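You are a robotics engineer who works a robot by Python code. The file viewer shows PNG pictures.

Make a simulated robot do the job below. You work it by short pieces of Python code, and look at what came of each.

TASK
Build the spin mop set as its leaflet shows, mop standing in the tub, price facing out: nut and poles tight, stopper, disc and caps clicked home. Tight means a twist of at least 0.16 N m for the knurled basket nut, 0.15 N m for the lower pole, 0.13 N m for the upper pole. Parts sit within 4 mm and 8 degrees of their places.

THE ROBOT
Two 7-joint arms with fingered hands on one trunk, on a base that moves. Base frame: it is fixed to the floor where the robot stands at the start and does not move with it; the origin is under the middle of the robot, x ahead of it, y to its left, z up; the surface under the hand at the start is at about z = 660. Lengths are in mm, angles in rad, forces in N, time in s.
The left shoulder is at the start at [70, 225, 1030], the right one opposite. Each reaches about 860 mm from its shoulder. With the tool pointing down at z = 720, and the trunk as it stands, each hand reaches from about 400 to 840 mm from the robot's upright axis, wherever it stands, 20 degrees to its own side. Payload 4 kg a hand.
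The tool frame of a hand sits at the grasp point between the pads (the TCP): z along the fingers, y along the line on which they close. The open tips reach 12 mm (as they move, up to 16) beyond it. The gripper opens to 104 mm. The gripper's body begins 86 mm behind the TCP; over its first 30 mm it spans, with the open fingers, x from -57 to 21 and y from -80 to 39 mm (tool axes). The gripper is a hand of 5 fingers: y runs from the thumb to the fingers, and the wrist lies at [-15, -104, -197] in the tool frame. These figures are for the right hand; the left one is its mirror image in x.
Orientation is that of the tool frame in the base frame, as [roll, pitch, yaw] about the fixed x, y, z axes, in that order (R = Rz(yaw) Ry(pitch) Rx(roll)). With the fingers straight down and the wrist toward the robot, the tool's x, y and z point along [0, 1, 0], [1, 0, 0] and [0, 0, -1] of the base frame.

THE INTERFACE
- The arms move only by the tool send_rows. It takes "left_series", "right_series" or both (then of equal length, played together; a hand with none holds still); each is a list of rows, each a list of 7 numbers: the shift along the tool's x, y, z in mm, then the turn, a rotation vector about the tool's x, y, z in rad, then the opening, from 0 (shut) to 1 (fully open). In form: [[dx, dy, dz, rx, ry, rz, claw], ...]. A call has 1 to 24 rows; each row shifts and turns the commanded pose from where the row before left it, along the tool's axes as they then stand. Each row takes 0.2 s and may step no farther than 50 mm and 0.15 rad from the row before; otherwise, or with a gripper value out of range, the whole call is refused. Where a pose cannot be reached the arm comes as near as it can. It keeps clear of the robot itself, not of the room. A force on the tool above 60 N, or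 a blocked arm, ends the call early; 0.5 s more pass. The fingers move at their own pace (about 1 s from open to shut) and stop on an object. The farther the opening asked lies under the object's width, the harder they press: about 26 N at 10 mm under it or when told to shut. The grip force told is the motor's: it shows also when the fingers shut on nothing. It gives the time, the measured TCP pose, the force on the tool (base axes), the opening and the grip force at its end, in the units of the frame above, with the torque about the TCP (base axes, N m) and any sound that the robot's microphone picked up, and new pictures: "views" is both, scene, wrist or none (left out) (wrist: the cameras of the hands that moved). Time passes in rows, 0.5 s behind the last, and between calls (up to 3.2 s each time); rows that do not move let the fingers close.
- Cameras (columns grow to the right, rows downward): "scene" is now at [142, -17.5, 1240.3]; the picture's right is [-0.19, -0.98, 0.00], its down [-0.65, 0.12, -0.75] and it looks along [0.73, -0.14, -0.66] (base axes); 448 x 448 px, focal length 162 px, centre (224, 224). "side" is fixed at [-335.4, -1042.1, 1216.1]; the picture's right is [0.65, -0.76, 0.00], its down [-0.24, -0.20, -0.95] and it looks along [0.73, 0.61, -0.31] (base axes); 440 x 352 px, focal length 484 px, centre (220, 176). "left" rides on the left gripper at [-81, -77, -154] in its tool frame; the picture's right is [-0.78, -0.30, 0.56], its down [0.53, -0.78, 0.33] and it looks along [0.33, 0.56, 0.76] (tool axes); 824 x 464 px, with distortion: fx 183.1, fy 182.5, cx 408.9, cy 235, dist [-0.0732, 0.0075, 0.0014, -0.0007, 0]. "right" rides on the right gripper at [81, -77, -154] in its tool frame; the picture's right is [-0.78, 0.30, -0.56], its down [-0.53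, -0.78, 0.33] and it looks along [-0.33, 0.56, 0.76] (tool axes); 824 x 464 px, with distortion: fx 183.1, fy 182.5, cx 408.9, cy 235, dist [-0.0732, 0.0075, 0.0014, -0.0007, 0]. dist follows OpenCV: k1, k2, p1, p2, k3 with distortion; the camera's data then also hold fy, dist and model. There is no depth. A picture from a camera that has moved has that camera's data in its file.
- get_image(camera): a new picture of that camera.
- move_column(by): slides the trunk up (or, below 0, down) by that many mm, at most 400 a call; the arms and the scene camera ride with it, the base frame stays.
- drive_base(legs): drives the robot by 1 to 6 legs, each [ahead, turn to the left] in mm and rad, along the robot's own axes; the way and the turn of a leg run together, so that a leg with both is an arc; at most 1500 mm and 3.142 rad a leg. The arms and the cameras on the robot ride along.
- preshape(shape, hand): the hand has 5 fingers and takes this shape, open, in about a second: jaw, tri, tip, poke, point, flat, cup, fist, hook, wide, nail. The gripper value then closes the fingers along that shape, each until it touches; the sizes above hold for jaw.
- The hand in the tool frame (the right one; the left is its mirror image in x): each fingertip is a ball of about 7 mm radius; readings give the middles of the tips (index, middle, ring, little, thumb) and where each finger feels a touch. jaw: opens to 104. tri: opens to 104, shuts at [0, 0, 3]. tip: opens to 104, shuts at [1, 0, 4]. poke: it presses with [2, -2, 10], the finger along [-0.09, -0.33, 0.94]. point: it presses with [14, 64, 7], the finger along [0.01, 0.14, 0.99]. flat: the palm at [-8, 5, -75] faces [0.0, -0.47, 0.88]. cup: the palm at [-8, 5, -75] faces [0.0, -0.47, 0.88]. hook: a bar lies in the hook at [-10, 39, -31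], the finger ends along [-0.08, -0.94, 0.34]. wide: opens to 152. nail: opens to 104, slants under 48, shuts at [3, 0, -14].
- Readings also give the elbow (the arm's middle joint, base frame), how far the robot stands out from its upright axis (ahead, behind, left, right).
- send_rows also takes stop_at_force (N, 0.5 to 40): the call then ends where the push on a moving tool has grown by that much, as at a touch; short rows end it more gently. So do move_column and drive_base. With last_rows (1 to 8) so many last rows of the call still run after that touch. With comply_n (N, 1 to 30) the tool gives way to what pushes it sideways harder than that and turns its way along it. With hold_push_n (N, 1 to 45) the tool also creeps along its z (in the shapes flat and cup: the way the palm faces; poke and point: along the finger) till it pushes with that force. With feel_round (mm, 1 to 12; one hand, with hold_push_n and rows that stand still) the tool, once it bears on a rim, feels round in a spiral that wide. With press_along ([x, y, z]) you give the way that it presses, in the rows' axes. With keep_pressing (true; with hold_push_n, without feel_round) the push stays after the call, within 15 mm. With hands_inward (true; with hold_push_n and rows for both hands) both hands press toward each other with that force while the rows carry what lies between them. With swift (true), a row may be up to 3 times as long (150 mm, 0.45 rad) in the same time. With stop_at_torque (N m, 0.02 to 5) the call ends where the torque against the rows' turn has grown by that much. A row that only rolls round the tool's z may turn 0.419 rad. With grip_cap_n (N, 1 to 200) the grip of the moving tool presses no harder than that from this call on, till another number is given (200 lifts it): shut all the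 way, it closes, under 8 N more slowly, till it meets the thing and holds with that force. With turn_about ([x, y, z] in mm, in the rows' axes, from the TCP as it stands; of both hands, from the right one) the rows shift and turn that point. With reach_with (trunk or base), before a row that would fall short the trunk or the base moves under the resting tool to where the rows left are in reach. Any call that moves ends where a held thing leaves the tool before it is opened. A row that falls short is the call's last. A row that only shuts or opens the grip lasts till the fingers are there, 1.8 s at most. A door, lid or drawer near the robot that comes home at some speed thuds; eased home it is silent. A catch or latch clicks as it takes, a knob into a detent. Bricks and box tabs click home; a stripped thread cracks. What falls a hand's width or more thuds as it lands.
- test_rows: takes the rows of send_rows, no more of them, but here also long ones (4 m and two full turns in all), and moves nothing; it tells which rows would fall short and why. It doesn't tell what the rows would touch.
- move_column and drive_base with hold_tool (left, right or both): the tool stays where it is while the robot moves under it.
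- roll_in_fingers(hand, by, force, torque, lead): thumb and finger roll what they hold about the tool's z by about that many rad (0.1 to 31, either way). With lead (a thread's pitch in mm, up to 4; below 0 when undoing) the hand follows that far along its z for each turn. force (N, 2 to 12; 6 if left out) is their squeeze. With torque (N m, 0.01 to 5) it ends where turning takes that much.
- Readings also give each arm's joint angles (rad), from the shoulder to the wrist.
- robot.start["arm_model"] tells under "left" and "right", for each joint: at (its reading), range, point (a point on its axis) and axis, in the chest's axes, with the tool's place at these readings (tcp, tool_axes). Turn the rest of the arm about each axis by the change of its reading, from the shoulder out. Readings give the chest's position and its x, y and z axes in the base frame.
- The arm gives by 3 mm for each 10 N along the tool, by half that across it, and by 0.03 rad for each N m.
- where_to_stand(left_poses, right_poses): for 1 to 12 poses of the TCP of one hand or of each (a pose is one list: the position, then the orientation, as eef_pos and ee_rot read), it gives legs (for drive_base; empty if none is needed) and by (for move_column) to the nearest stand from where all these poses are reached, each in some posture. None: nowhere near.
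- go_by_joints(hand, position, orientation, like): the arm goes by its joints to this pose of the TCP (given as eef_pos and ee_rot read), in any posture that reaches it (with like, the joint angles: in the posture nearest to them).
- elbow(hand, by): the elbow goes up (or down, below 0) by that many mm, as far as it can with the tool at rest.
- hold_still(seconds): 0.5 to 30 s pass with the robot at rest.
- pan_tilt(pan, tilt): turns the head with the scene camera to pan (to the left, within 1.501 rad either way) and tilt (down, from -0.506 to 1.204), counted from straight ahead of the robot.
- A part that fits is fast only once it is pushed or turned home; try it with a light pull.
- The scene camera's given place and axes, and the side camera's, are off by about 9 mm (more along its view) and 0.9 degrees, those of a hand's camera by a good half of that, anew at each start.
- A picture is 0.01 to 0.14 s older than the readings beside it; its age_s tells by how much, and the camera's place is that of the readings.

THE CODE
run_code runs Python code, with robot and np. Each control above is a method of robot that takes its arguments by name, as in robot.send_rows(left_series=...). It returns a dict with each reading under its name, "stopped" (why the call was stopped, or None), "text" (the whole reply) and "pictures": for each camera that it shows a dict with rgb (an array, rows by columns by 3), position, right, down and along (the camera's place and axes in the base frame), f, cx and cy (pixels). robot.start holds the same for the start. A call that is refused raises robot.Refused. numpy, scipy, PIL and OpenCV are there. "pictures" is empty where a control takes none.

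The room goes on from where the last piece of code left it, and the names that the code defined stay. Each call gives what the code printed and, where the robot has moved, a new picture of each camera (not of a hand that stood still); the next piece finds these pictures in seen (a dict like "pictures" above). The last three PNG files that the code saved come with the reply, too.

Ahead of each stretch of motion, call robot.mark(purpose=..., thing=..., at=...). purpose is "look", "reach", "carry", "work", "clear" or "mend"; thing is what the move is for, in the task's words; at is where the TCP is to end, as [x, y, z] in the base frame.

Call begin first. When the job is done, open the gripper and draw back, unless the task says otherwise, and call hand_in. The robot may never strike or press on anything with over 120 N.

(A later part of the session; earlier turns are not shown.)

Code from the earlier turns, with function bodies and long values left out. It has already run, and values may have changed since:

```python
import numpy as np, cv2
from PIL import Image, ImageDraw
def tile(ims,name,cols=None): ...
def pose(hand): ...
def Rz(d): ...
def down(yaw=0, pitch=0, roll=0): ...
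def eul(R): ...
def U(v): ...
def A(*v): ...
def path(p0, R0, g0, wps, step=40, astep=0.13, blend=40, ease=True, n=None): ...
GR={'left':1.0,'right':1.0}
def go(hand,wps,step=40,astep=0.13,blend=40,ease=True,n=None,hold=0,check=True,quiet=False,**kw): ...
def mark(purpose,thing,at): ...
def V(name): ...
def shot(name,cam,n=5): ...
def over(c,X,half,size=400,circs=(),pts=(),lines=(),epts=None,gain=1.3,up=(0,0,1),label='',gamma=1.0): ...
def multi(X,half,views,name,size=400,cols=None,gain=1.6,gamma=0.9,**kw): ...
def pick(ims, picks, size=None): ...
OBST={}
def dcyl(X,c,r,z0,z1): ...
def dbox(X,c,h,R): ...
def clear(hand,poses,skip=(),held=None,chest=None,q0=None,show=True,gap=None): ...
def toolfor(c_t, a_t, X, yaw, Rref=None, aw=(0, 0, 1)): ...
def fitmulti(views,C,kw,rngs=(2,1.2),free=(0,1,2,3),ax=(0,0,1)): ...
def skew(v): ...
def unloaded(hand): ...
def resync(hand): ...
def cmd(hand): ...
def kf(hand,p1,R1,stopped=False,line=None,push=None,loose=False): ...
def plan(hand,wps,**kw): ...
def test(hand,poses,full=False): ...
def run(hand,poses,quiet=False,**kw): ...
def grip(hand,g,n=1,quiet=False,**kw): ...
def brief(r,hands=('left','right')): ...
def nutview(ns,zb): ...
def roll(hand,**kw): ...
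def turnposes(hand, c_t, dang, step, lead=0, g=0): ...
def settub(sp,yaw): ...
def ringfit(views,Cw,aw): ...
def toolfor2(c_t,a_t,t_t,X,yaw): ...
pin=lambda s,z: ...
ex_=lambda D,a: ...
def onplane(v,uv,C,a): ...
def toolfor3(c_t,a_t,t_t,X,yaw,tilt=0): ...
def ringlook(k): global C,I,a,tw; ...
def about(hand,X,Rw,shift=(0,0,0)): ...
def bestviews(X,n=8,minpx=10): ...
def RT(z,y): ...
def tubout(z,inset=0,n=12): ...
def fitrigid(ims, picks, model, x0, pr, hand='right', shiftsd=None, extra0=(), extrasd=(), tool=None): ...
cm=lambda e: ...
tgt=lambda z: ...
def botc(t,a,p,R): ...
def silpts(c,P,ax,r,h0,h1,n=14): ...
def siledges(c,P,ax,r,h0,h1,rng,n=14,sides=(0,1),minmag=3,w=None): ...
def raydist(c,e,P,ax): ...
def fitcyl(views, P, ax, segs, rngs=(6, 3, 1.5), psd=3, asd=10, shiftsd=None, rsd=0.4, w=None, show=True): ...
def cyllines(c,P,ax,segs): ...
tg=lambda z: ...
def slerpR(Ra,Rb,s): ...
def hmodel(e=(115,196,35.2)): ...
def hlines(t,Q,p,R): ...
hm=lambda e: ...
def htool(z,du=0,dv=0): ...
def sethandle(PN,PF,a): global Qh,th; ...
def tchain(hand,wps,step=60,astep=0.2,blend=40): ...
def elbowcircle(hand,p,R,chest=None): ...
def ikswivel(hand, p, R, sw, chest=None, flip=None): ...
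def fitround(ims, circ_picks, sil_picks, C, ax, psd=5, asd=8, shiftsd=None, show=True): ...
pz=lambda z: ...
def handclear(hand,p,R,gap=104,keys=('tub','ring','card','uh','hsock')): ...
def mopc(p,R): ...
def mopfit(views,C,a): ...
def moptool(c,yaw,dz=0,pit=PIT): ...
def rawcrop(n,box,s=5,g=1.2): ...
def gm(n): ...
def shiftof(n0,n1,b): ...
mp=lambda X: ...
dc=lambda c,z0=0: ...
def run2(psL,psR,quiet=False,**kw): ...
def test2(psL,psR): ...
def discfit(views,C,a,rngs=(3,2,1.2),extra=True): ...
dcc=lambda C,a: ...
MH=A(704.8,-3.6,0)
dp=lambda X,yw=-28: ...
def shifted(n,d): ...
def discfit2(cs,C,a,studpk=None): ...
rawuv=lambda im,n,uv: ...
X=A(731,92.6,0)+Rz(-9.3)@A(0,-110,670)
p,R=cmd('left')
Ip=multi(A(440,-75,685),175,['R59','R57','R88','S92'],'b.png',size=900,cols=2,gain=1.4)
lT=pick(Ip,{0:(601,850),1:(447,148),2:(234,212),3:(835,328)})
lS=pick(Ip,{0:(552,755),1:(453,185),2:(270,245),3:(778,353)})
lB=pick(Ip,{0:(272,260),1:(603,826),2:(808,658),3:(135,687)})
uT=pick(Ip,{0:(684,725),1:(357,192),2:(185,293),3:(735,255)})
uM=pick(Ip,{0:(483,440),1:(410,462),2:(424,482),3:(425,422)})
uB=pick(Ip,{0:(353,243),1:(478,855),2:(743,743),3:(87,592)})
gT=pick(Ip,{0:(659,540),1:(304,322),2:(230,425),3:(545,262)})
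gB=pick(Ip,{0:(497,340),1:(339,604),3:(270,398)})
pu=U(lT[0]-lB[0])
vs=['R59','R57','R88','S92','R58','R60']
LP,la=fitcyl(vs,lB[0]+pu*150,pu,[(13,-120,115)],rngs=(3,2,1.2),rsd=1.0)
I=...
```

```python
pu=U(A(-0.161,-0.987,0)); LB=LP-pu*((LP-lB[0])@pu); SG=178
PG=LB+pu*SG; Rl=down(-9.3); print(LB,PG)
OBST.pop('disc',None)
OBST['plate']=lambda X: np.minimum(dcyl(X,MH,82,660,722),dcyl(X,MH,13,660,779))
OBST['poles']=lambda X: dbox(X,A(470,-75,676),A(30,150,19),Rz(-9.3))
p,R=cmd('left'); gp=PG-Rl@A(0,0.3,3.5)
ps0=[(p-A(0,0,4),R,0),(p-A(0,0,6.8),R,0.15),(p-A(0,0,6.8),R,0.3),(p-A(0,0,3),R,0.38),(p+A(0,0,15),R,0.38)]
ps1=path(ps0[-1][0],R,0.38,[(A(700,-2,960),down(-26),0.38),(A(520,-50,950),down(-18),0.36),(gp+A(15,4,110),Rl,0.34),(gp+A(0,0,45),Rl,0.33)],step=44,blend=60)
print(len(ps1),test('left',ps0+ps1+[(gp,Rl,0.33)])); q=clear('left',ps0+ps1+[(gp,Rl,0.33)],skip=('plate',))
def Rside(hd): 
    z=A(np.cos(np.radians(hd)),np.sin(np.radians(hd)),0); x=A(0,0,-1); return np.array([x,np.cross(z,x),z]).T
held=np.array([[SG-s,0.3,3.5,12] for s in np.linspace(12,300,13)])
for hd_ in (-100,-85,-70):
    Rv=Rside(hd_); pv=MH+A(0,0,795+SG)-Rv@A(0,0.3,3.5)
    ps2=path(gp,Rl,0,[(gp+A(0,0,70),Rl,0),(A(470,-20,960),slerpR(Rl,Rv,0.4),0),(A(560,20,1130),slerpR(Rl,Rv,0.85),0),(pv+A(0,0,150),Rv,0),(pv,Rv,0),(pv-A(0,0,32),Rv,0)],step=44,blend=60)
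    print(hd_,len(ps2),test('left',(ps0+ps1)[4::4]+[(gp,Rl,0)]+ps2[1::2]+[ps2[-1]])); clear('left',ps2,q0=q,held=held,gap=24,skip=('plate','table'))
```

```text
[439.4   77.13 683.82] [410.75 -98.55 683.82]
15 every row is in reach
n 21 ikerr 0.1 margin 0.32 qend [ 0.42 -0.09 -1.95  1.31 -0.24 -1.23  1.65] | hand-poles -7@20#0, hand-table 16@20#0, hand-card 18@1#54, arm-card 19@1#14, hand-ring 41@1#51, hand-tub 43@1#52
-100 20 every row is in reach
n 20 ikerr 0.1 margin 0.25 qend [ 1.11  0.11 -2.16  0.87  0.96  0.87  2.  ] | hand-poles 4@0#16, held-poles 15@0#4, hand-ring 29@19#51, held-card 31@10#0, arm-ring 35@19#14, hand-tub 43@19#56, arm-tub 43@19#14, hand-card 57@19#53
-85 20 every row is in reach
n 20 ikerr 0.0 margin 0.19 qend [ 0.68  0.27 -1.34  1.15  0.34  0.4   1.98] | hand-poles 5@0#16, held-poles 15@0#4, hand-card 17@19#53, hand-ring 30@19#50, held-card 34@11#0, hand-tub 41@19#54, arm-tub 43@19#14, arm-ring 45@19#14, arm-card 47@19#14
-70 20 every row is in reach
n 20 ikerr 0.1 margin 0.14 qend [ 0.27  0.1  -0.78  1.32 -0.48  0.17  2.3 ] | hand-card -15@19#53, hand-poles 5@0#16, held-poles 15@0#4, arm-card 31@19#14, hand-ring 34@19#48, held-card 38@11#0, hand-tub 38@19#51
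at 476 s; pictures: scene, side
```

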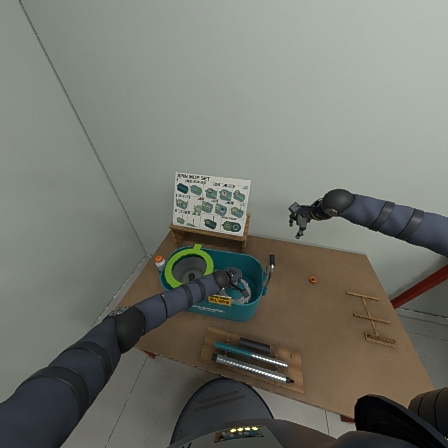

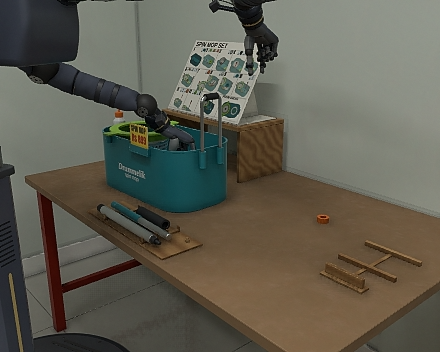

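```python
import inspect
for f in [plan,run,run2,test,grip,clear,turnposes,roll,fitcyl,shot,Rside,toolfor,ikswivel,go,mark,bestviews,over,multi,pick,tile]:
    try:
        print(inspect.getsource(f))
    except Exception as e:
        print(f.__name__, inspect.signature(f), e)
print(len(ps0),len(ps1),gp, cmd('left')[0], pose('left')[0])
```

```text
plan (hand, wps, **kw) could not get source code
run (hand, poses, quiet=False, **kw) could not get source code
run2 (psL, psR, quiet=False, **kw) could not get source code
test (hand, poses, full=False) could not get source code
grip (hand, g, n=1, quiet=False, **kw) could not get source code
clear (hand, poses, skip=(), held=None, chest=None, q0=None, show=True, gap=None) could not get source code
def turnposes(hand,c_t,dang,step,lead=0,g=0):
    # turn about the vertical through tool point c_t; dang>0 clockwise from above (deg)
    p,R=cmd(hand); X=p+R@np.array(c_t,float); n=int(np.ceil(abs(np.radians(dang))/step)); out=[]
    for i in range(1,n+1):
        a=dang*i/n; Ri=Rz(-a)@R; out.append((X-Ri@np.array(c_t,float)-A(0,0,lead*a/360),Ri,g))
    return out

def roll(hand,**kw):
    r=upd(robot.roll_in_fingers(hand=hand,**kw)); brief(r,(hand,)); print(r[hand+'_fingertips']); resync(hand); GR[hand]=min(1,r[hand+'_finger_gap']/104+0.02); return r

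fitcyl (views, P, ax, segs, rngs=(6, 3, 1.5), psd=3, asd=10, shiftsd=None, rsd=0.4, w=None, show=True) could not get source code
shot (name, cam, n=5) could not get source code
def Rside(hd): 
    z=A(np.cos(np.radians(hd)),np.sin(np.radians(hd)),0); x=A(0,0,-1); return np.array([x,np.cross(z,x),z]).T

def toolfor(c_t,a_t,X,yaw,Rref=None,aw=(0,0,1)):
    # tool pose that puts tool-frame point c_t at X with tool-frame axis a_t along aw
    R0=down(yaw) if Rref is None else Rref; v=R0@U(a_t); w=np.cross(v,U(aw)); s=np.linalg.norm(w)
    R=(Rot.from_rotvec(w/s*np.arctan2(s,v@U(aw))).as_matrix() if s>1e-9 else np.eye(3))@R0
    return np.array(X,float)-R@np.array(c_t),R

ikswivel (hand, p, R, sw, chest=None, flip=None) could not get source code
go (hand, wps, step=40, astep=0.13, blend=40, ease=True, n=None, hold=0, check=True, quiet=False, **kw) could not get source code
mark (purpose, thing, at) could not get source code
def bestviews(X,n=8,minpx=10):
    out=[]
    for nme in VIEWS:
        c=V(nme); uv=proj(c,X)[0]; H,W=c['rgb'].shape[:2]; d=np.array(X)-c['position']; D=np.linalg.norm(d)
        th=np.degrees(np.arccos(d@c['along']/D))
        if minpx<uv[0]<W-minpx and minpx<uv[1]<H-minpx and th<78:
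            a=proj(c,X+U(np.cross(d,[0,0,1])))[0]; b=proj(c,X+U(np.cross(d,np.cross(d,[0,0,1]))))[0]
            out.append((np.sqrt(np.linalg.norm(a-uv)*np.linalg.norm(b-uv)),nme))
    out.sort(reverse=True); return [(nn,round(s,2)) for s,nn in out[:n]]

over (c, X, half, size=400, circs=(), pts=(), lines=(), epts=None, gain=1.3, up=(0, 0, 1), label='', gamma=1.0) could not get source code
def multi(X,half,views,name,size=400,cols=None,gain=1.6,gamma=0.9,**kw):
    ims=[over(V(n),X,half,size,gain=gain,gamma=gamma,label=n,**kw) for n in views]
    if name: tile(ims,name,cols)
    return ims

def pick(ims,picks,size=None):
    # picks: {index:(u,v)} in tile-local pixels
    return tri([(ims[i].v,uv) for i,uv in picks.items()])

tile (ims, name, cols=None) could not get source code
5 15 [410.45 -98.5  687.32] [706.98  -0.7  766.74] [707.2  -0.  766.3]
at 476 s; pictures: none, as the robot has not moved
```

```python
for p,R,g in ps0+ps1: print(np.round(p,1), np.round(np.degrees(eul(R)),1), round(g,2))
for p,R,g in ps2: print(np.round(p,1), np.round(R[:,0],2),np.round(R[:,2],2), round(g,2))
print(list(OBST.keys()))
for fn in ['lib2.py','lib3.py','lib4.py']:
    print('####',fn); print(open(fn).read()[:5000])
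```

```text
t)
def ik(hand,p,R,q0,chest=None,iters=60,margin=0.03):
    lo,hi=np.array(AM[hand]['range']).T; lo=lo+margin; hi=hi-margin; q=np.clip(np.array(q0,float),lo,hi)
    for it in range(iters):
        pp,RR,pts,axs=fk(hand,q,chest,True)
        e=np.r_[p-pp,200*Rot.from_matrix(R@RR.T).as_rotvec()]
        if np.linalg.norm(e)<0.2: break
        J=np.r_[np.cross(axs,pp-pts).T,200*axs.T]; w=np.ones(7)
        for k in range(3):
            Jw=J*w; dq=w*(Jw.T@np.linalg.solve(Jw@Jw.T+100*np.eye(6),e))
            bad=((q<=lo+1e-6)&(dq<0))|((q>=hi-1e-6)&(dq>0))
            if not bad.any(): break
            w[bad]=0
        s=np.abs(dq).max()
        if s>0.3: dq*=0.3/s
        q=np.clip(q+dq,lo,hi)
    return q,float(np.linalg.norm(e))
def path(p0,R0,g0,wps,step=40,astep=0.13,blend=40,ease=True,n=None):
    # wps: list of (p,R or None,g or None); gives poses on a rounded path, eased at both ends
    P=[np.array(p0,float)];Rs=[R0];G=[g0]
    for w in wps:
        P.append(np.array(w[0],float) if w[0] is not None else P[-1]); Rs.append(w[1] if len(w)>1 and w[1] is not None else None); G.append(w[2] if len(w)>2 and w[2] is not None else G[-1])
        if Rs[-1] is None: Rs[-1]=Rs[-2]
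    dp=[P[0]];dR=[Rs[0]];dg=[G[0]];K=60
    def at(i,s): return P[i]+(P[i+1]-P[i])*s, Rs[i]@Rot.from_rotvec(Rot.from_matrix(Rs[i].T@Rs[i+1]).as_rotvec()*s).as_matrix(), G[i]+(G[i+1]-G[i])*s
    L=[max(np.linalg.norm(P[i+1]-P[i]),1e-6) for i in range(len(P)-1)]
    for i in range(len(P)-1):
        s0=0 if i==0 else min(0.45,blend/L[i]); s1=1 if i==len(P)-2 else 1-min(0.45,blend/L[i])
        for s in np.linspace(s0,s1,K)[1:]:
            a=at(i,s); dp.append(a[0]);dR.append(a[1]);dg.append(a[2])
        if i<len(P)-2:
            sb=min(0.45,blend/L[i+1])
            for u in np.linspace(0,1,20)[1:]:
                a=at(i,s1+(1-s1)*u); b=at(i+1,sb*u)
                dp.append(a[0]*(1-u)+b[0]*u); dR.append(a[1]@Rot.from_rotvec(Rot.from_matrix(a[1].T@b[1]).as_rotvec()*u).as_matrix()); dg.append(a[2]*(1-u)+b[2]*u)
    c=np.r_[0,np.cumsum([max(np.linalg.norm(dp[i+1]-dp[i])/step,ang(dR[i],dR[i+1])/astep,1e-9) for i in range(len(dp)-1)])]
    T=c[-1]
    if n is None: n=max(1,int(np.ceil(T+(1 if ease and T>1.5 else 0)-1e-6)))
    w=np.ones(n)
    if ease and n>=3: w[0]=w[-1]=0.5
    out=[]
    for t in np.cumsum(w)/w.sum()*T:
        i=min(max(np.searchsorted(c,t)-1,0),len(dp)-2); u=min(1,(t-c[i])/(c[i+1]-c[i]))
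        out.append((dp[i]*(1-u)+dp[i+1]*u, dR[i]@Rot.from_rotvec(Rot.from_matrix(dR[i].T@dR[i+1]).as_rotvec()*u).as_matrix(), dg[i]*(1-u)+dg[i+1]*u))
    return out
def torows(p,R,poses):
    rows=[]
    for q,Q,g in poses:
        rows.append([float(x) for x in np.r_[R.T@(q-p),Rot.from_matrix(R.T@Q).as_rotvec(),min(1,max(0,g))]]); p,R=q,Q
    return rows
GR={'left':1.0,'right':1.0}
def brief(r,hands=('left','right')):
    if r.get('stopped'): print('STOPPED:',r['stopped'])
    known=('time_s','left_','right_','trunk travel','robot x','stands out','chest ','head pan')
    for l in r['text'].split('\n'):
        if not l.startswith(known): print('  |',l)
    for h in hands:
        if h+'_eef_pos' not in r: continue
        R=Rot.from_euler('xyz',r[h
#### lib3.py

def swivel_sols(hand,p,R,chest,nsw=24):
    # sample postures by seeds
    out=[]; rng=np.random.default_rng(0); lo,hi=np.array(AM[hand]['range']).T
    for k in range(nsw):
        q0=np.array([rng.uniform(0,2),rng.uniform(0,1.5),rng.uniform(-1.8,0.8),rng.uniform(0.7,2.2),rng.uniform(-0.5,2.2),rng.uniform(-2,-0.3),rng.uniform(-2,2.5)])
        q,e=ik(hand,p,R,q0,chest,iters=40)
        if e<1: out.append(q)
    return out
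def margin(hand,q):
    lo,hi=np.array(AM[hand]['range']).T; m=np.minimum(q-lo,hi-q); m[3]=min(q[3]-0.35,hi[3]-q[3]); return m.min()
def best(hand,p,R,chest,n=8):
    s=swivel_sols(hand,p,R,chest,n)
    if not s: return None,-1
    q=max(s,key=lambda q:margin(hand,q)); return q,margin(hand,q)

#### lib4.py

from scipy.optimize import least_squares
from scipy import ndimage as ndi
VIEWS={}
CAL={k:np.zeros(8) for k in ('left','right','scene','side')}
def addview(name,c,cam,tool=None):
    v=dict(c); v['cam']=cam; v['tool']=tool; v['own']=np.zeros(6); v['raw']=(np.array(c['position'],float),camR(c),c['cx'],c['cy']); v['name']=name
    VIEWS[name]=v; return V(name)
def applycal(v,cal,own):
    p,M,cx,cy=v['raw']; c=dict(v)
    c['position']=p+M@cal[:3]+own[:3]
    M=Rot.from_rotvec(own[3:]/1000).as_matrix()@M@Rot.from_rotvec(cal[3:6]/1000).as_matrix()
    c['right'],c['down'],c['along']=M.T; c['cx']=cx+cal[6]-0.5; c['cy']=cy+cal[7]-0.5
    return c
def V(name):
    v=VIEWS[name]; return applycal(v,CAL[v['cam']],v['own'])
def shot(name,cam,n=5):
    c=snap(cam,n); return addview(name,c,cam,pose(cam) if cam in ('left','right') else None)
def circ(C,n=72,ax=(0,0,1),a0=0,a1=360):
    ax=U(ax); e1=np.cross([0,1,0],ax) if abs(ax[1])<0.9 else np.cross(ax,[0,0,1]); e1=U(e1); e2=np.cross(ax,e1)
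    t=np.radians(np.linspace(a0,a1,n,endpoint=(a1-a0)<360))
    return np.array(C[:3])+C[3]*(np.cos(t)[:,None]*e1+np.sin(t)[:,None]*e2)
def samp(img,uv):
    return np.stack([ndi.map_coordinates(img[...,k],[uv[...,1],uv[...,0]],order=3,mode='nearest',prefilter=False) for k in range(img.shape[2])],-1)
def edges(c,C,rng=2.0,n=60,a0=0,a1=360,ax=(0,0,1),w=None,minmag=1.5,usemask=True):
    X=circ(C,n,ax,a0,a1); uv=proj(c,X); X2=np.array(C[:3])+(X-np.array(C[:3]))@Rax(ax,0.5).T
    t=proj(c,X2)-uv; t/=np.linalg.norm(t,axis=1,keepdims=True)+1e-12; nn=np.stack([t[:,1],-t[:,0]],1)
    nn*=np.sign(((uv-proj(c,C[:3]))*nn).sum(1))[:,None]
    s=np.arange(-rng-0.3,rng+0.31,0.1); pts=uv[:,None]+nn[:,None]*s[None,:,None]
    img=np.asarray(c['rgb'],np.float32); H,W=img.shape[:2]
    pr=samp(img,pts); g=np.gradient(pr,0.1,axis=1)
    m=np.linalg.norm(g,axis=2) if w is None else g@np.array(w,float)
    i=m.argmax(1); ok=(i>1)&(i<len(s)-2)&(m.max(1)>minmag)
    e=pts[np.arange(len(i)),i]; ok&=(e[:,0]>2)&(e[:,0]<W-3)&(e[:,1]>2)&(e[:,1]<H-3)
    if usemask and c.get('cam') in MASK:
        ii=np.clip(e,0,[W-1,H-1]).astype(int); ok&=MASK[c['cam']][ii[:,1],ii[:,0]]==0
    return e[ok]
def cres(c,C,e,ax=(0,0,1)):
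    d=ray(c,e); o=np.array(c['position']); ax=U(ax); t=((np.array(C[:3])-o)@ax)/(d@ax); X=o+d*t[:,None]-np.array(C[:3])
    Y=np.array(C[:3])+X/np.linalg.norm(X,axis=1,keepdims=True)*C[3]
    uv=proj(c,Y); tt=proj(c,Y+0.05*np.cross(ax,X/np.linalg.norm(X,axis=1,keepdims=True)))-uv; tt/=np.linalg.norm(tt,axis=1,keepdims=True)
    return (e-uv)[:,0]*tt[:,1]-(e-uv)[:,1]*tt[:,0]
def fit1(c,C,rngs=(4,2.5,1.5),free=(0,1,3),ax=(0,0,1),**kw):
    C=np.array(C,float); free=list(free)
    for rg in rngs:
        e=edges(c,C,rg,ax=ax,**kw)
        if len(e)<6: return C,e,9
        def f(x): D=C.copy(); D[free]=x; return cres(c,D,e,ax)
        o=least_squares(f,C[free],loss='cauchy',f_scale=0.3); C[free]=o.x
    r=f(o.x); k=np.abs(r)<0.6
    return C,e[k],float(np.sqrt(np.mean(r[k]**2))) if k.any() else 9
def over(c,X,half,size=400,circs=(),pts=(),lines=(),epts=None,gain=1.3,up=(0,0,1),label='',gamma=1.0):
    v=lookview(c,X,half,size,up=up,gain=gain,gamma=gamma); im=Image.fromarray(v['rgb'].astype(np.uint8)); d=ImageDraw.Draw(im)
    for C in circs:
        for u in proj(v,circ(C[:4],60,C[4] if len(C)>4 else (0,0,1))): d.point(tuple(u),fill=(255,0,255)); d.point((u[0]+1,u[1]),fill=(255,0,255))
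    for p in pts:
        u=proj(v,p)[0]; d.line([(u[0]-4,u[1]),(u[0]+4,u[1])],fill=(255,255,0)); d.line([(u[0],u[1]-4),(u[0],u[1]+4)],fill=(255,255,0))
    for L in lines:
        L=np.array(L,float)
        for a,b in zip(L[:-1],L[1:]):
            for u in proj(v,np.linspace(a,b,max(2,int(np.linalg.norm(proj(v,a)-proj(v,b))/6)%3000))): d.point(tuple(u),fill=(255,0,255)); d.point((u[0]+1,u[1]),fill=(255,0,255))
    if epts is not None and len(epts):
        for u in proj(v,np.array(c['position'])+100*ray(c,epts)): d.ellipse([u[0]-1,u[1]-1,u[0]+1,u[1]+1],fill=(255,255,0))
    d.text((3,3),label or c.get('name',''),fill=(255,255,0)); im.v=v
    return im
at 476 s; pictures: none, as the robot has not moved
```

```python
mark('clear','teal disc on the mop head',ps0[-1][0])
r=run('left',ps0,quiet=True)
mark('reach','lower pole',gp)
r=run('left',ps1)
print(r['left_fingertips'])
shot('L97','left'); shot('R97','right'); shot('S97','scene')
Image.fromarray(np.clip(V('L97')['rgb'],0,255).astype(np.uint8)).resize((1648,928)).save('a.png')
```

```text
| left joints allow a turn about the tool's z of: [1.571, -0.349]
left p [410.7, -100.3, 733.4] z [0.001, -0.003, -1.0] yaw -9.6 F [-0.6, -0.2, 0.5] T [0.01, 0.01, -0.03] gap 34.8 gf 0.0
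    q [0.374, -0.03, -1.822, 1.491, -0.279, -1.33, 1.487] t 482.0 chest z 1299.2
    cmd [410.42 -98.56 732.54]
[[-8.2, 24.3, 4.2], [8.6, 25.4, 4.3], [24.2, -6.1, -55.8], [36.3, -7.7, -61.9], [-0.3, -25.4, 2.5]]
at 482 s; pictures: scene, left, side, a.png
```

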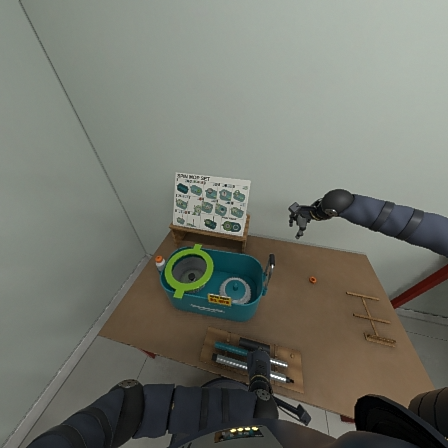

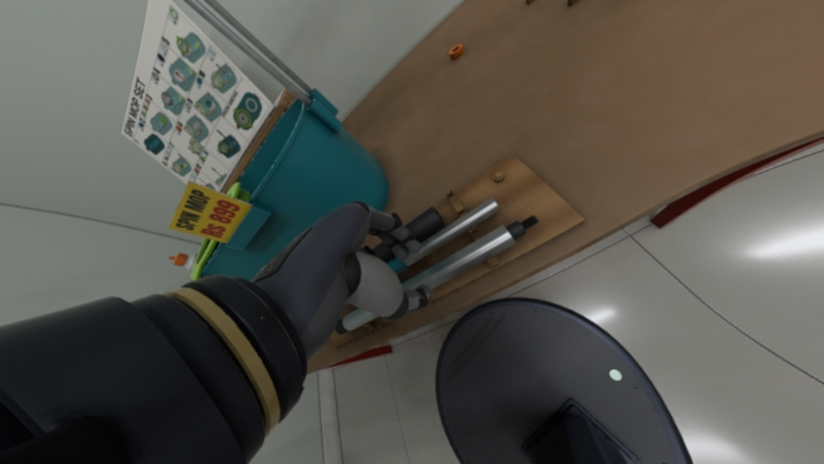

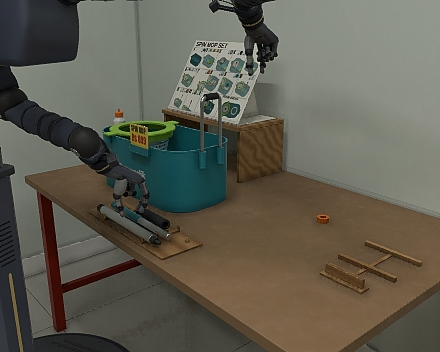

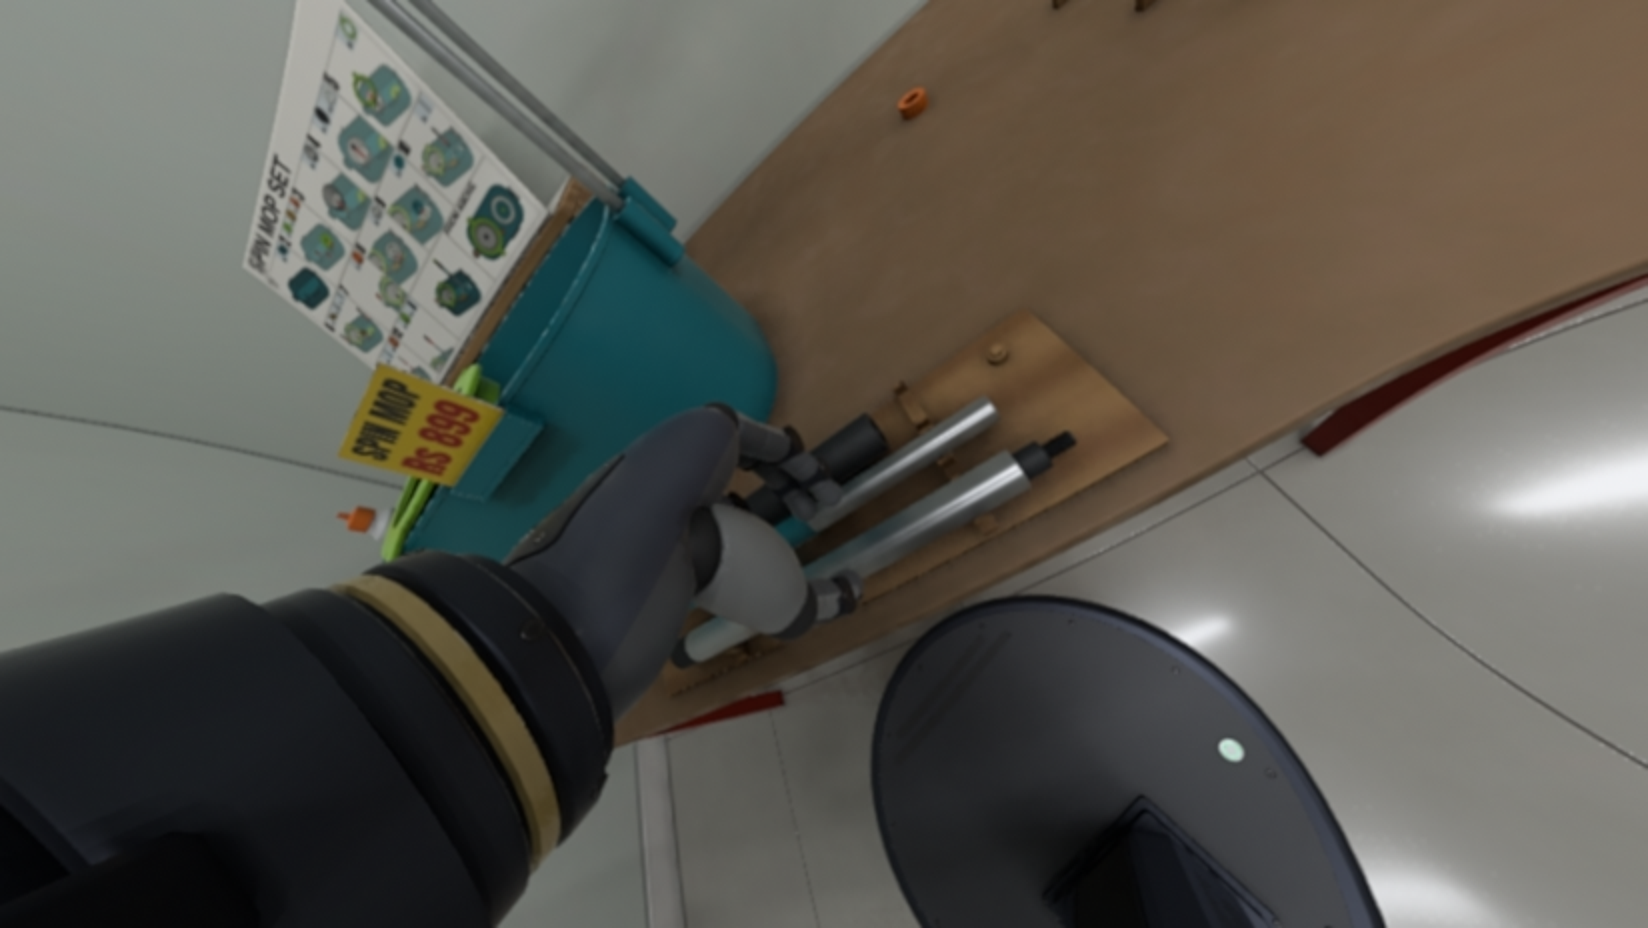

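```python
print(pose('left')[0],cmd('left')[0],GR)
segs=[(12,5,60),(12,200,275)]
Q,a=fitcyl(['L97'],LB+pu*178,pu,[(12,25,98),(12,-170,-130)],psd=2,asd=1)
c=V('L97')
ims=[over(c,LB+pu*260,70,600,lines=cyllines(c,LB,pu,[(12,0,280),(9,280,293),(4.75,293,308)]),gain=1.6),over(c,LB+pu*30,70,600,lines=cyllines(c,LB,pu,[(12,0,280)]),gain=1.6)]
c=V('R97'); ims.append(over(c,A(705,-3.5,760),70,600,circs=[(705,-3.5,717.5,52.2),(705,-3.5,762,13),(705,-3.5,778.5,5)],gain=1.8))
tile(ims,'a.png')
```

```text
[ 410.7 -100.3  733.4] [410.42 -98.56 732.54] {'left': 0.33, 'right': 0.5}
cyl [410.77 -98.56 683.78] [-0.161, -0.987, -0.001] sd [1.87 0.84 0.9  0.32] shifts [[-0.0, 0.0, 0.0, -0.1]] {('L97', 0): (28, 0.11), ('L97', 1): (13, 0.21)}
at 482 s; pictures: a.png
```

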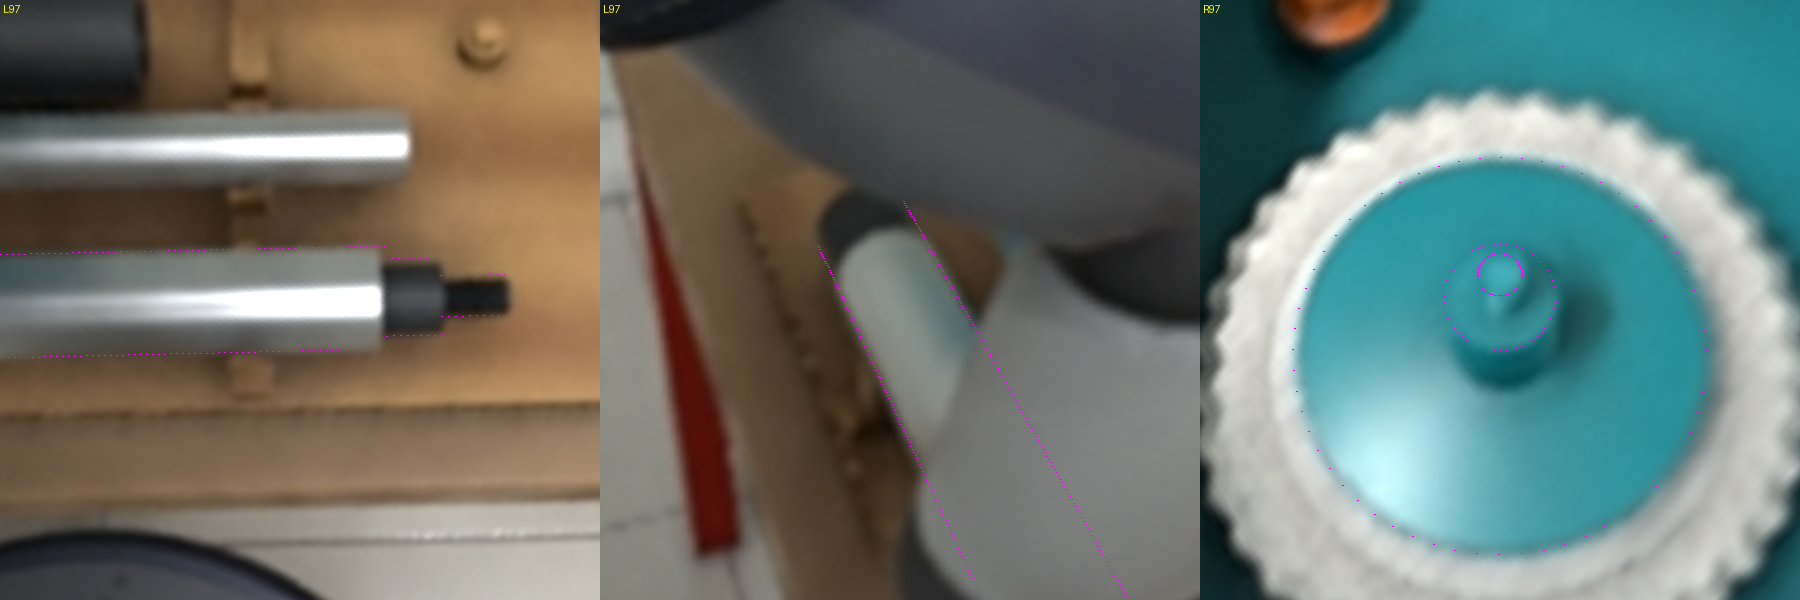

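```python
ps=plan('left',[(gp,Rl,0.33)],step=15)
r=run('left',ps,stop_at_force=6)
if not r['stopped']:
    r=grip('left',0,1)
    print(r['left_fingertips'])
shot('L98','left')
```

```text
| left joints allow a turn about the tool's z of: [1.396, -0.175]
left p [410.2, -100.9, 690.7] z [0.003, -0.004, -1.0] yaw -9.0 F [0.1, 0.9, 3.9] T [0.0, -0.15, 0.0] gap 34.7 gf 0.0
    q [0.232, -0.04, -1.7, 1.319, -0.421, -1.173, 1.44] t 484.3 chest z 1299.1 touch [None, [8.2, 39.6, 1.1], None, None, None]
    cmd [410.47 -99.31 687.76]
  | left joints allow a turn about the tool's z of: [1.396, -0.175]
left p [410.7, -99.0, 689.0] z [0.003, -0.004, -1.0] yaw -9.2 F [2.4, -0.8, 3.2] T [-0.04, -0.03, -0.02] gap 16.1 gf 26.0
    q [0.234, -0.038, -1.7, 1.318, -0.421, -1.169, 1.44] t 485.8 chest z 1299.0 mean force [0.46, -0.27, 3.09] touch [[-9.4, 13.1, 4.4], [8.4, 13.5, 5.1], None, None, [-0.4, -11.2, 3.2]]
    cmd [410.46 -99.24 687.68]
[[-8.6, 16.0, 3.8], [8.9, 17.2, 5.0], [24.8, -6.9, -60.9], [35.4, -7.9, -66.9], [-0.2, -15.4, 2.5]]
at 486 s; pictures: scene, left, side
```

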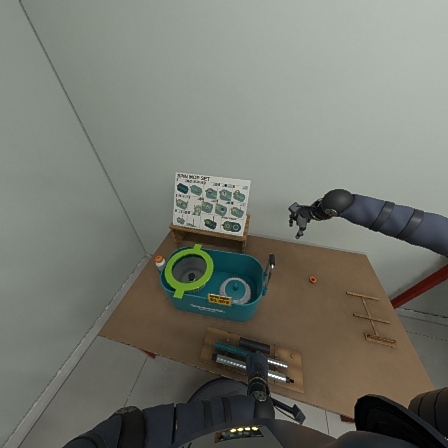

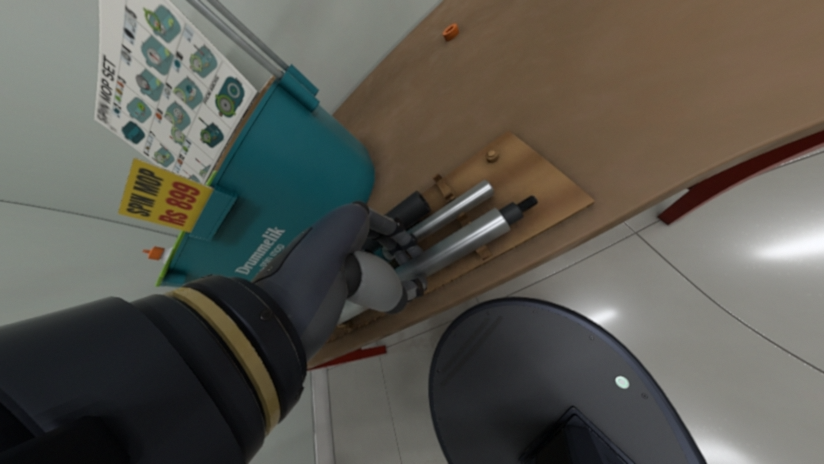

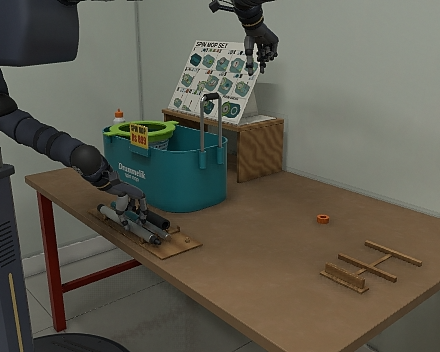

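```python
c=V('L98')
UT=A(480.4,71.6,681.5); US=A(435.6,-212.6,681.5); uu=U(US-UT)
ims=[over(V(n),LB+pu*260,70,600,lines=cyllines(V(n),LB,pu,[(12,0,280),(9,280,293),(4.75,293,308)])+cyllines(V(n),UT,uu,[(9,149,288)]),gain=1.6) for n in ('L97','L98')]
tile(ims,'a.png')
p,R=cmd('left')
Rs=Rside(-97)
heldP=np.array([[x,0.9,4.3,12] for x in np.linspace(-130,178,20)])
tp=A(705,-3.5,795)-Rs@A(178,0.9,4.3)
print(tp)
def mid(s): return slerpR(R,Rs,s)
for wps in ([(p+A(0,0,70),R),(A(465,-30,930),mid(0.42)),(A(560,10,1125),mid(0.82)),(A(tp[0]-5,tp[1],1125),Rs),(tp,Rs)],):
    ps2=plan('left',[(a,b,0) for a,b in wps],step=42,astep=0.125,blend=55)
    q=clear('left',ps2,held=heldP,gap=24,skip=(('held','poles'),('held','table'),('hand','poles'),('hand','table')))
    print(test('left',ps2))
for p_,R_,g in ps2: print(p_.round(0), (p_+R_@A(178,0.9,4.3)).round(0), (p_+R_@A(-130,0.9,4.3)).round(0))
```

```text
[704.63   0.88 973.  ]
n 20 ikerr 0.1 margin 0.29 qend [ 0.53  0.11 -0.78  1.08  2.18 -0.72 -0.22] | held-plate 4@19#19, held-card 20@11#19, hand-card 56@7#27
every row is in reach
[410. -99. 708.] [440.  76. 703.] [ 390. -228.  704.]
[412. -97. 748.] [441.  78. 740.] [ 392. -226.  746.]
[420. -87. 786.] [449.  87. 761.] [ 400. -215.  796.]
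[430. -75. 819.] [458.  95. 773.] [ 411. -201.  845.]
[440. -62. 850.] [466. 101. 784.] [ 421. -184.  891.]
[450. -50. 881.] [474. 105. 796.] [ 432. -166.  936.]
[461. -38. 913.] [483. 106. 810.] [ 445. -147.  982.]
[474. -28. 947.] [495. 103. 828.] [ 460. -128. 1029.]
[491. -19. 983.] [509.  96. 848.] [ 478. -109. 1076.]
[ 508.  -12. 1018.] [524.  88. 871.] [ 497.  -91. 1121.]
[ 525.   -5. 1054.] [538.  78. 896.] [ 516.  -72. 1165.]
[ 543.    2. 1089.] [554.  67. 923.] [ 536.  -51. 1207.]
[ 572.    7. 1115.] [580.  51. 943.] [ 568.  -33. 1239.]
[ 611.    7. 1125.] [616.  34. 949.] [ 608.  -21. 1252.]
[ 651.    4. 1125.] [654.  17. 947.] [ 650.  -13. 1254.]
[ 687.    2. 1110.] [688.   2. 932.] [ 687.   -6. 1240.]
[ 701.    1. 1073.] [702.  -3. 895.] [ 702.   -4. 1203.]
[ 703.    1. 1033.] [703.  -4. 855.] [ 703.   -4. 1163.]
[704.   1. 993.] [704.  -4. 815.] [ 704.   -4. 1123.]
[705.   1. 973.] [705.  -4. 795.] [ 705.   -4. 1103.]
at 486 s; pictures: scene, side, a.png
```

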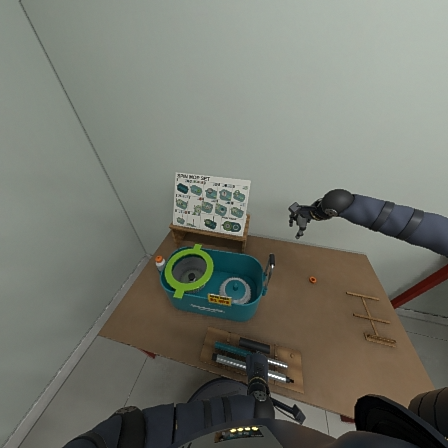

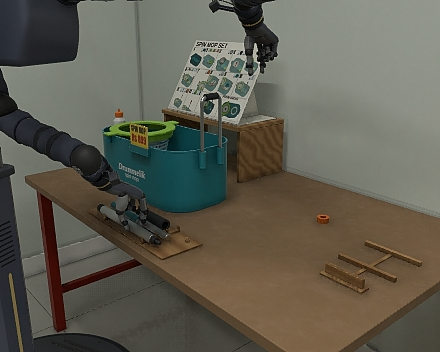

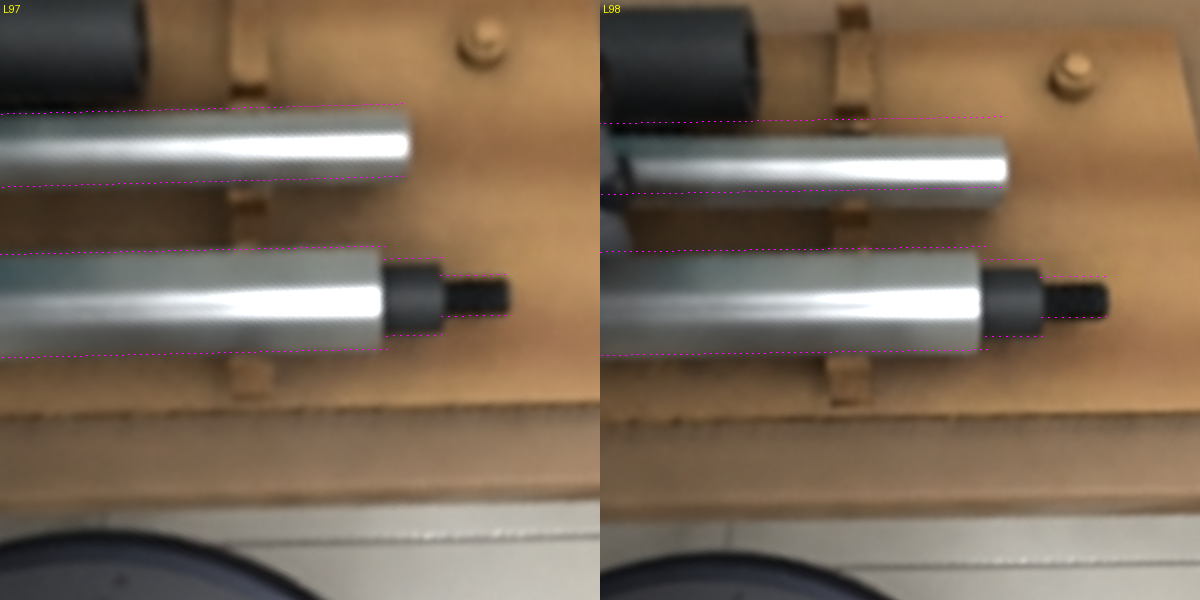

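```python
wps=[(p+A(0,0,70),R),(A(460,-50,930),mid(0.45)),(A(545,-20,1135),mid(0.85)),(A(tp[0]-5,tp[1],1125),Rs),(tp+A(0,0,3),Rs)]
ps2=plan('left',[(a,b,0) for a,b in wps],step=38,astep=0.115,blend=55)
q=clear('left',ps2,held=heldP,gap=24,skip=(('held','poles'),('held','table'),('hand','poles'),('hand','table')))
t=test('left',ps2); print(t,len(ps2))
if t.startswith('every'):
    mark('carry','lower pole',ps2[-1][0])
    r=run('left',ps2)
    print(r['left_fingertips'])
    shot('L99','left'); shot('R99','right'); shot('S99','scene'); shot('D99','side')
    p,R=pose('left'); PB=p+R@A(178,0.9,4.3); ax=-R[:,0]
    sg=[(12,0,280),(9,280,293),(4.75,293,308)]
    ims=[over(V(n),PB+ax*150,200,600,lines=cyllines(V(n),PB,ax,sg),gain=1.5,circs=[(705,-3.5,762,13),(705,-3.5,778.5,5)]) for n in ('L99','R99','S99','D99')]
    tile(ims,'a.png',2)
```

```text
n 22 ikerr 0.2 margin 0.28 qend [ 1.18  0.2  -2.11  1.1   1.06  0.75  1.87] | held-plate 7@21#19, held-card 32@13#19
every row is in reach 22
  | left joints allow a turn about the tool's z of: [0.698, -2.094]
left p [703.4, 0.8, 975.2] z [-0.121, -0.993, 0.006] yaw -6.9 F [0.2, 0.0, -1.5] T [-0.02, 0.01, 0.05] gap 15.1 gf 26.4
    q [0.525, 0.119, -0.787, 1.094, 2.194, -0.707, -0.227] t 491.0 chest z 1299.4 touch [[-8.8, 11.5, 3.9], [9.9, 12.2, 4.6], None, None, [0.9, -11.5, 3.3]]
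    cmd [704.45   1.1  975.92]
[[-9.7, 14.9, 3.7], [8.9, 15.6, 3.4], [25.3, -4.0, -66.1], [37.5, -5.9, -71.2], [1.1, -15.5, 2.7]]
at 491 s; pictures: scene, left, side, a.png
```

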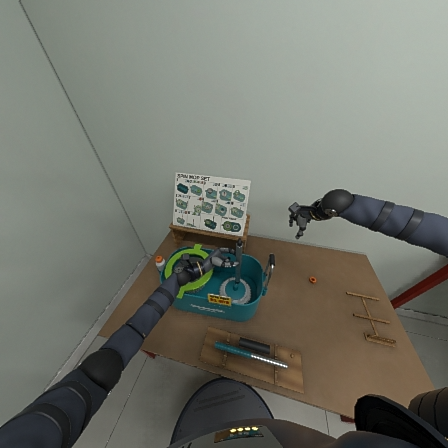

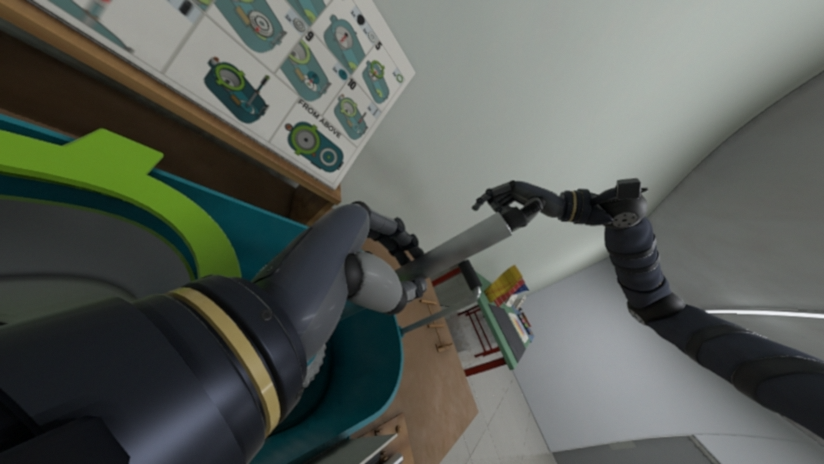

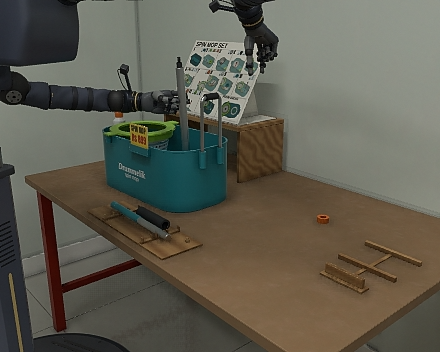

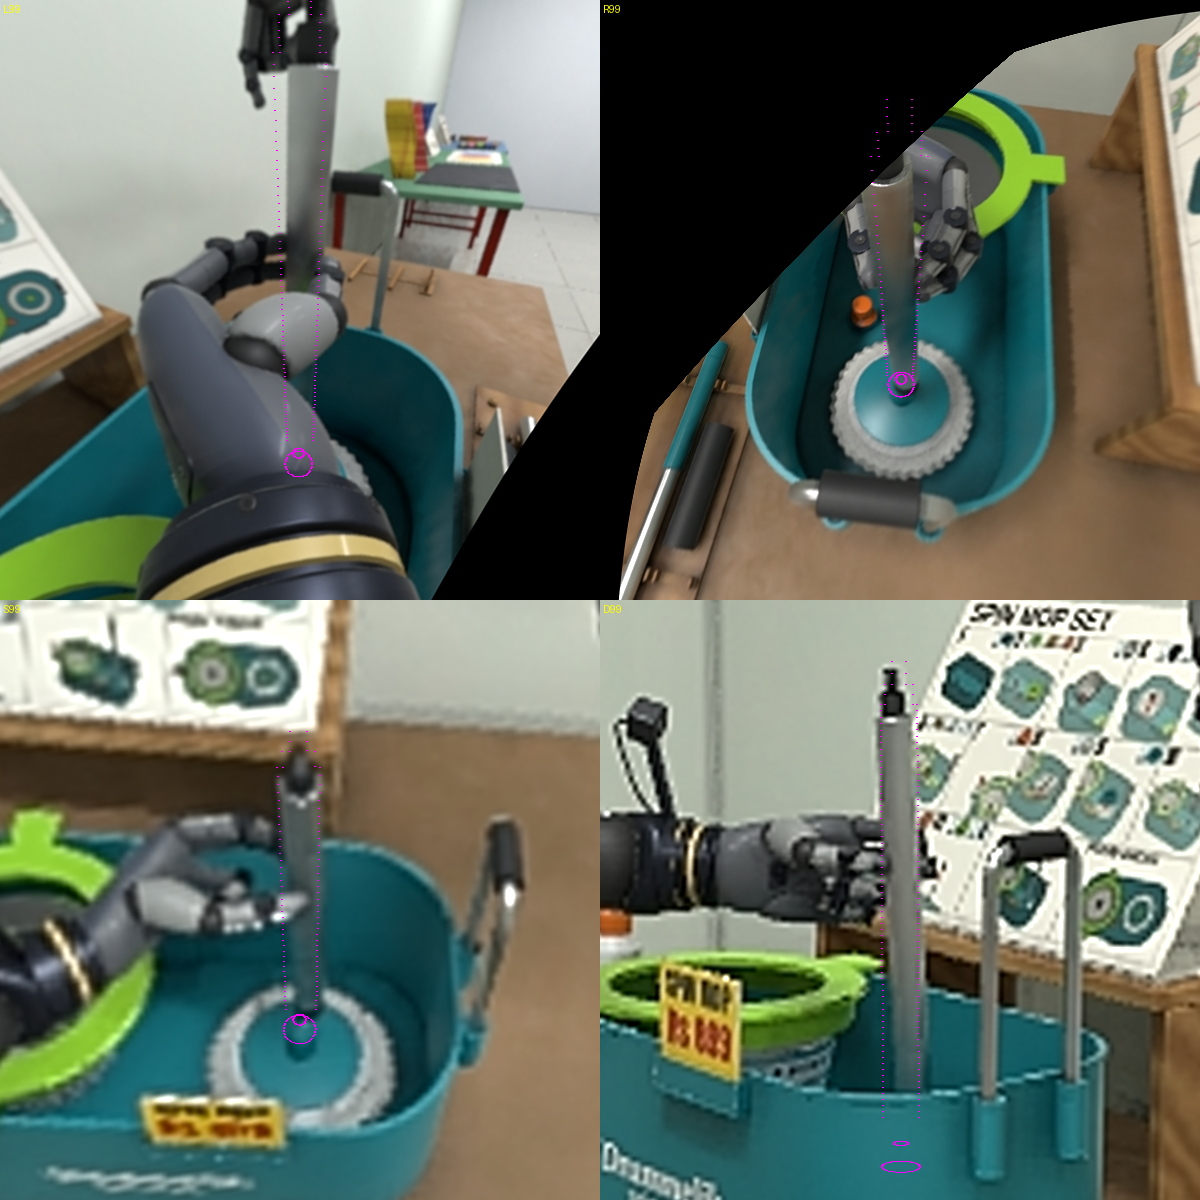

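```python
p,R=pose('left'); PGm=p+R@A(0,0.2,3.6)
ax0=U(-R[:,0]+A(-0.035,0.025,0))
segs={'L99':[(12,35,95)],'R99':[(12,-160,-40),(12,20,95)],'S99':[(12,-150,-30),(12,25,95)],'D99':[(12,-110,-30),(12,35,95)]}
Q,a=fitcyl(['L99','R99','S99','D99'],PGm,ax0,segs,rngs=(5,3,1.5),psd=2,asd=5)
print(R.T@(Q-p),R.T@a)
PB=Q-a*178; print(PB)
ims=[]
for n in ('L99','R99','S99','D99'):
    ims.append(over(V(n),Q+a*70,80,450,lines=cyllines(V(n),PB,a,sg),gain=1.5))
for n in ('R99','S99','D99'):
    ims.append(over(V(n),PB+a*(0 if n!='D99' else 90),60,450,lines=cyllines(V(n),PB,a,sg),gain=2,circs=[(705,-3.5,717.5,52.2),(705,-3.5,762,13),(705,-3.5,778.5,5),(*PB,12,a)]))
ims.append(over(V('R97'),PB,60,450,gain=2,circs=[(705,-3.5,717.5,52.2),(705,-3.5,762,13),(705,-3.5,778.5,5)]))
tile(ims,'a.png',4)
```

```text
cyl [701.5   -5.48 975.24] [-0.045, 0.032, 0.998] sd [0.73 1.16 0.06 0.15] shifts [[-0.2, -0.1, -0.0, -0.3], [-0.1, -0.1, -0.0, 0.0], [0.2, -0.3, 0.0, -0.3], [1.1, -1.2, 0.1, 0.1]] {('L99', 0): (28, 0.06), ('R99', 0): (27, 0.21), ('R99', 1): (20, 0.14), ('S99', 0): (25, 0.2), ('S99', 1): (26, 0.14), ('D99', 0): (26, 0.11), ('D99', 1): (26, 0.19)}
[-0.01 -1.13  6.47] [-1.   -0.05 -0.02]
[709.5  -11.1  797.51]
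at 491 s; pictures: a.png
```

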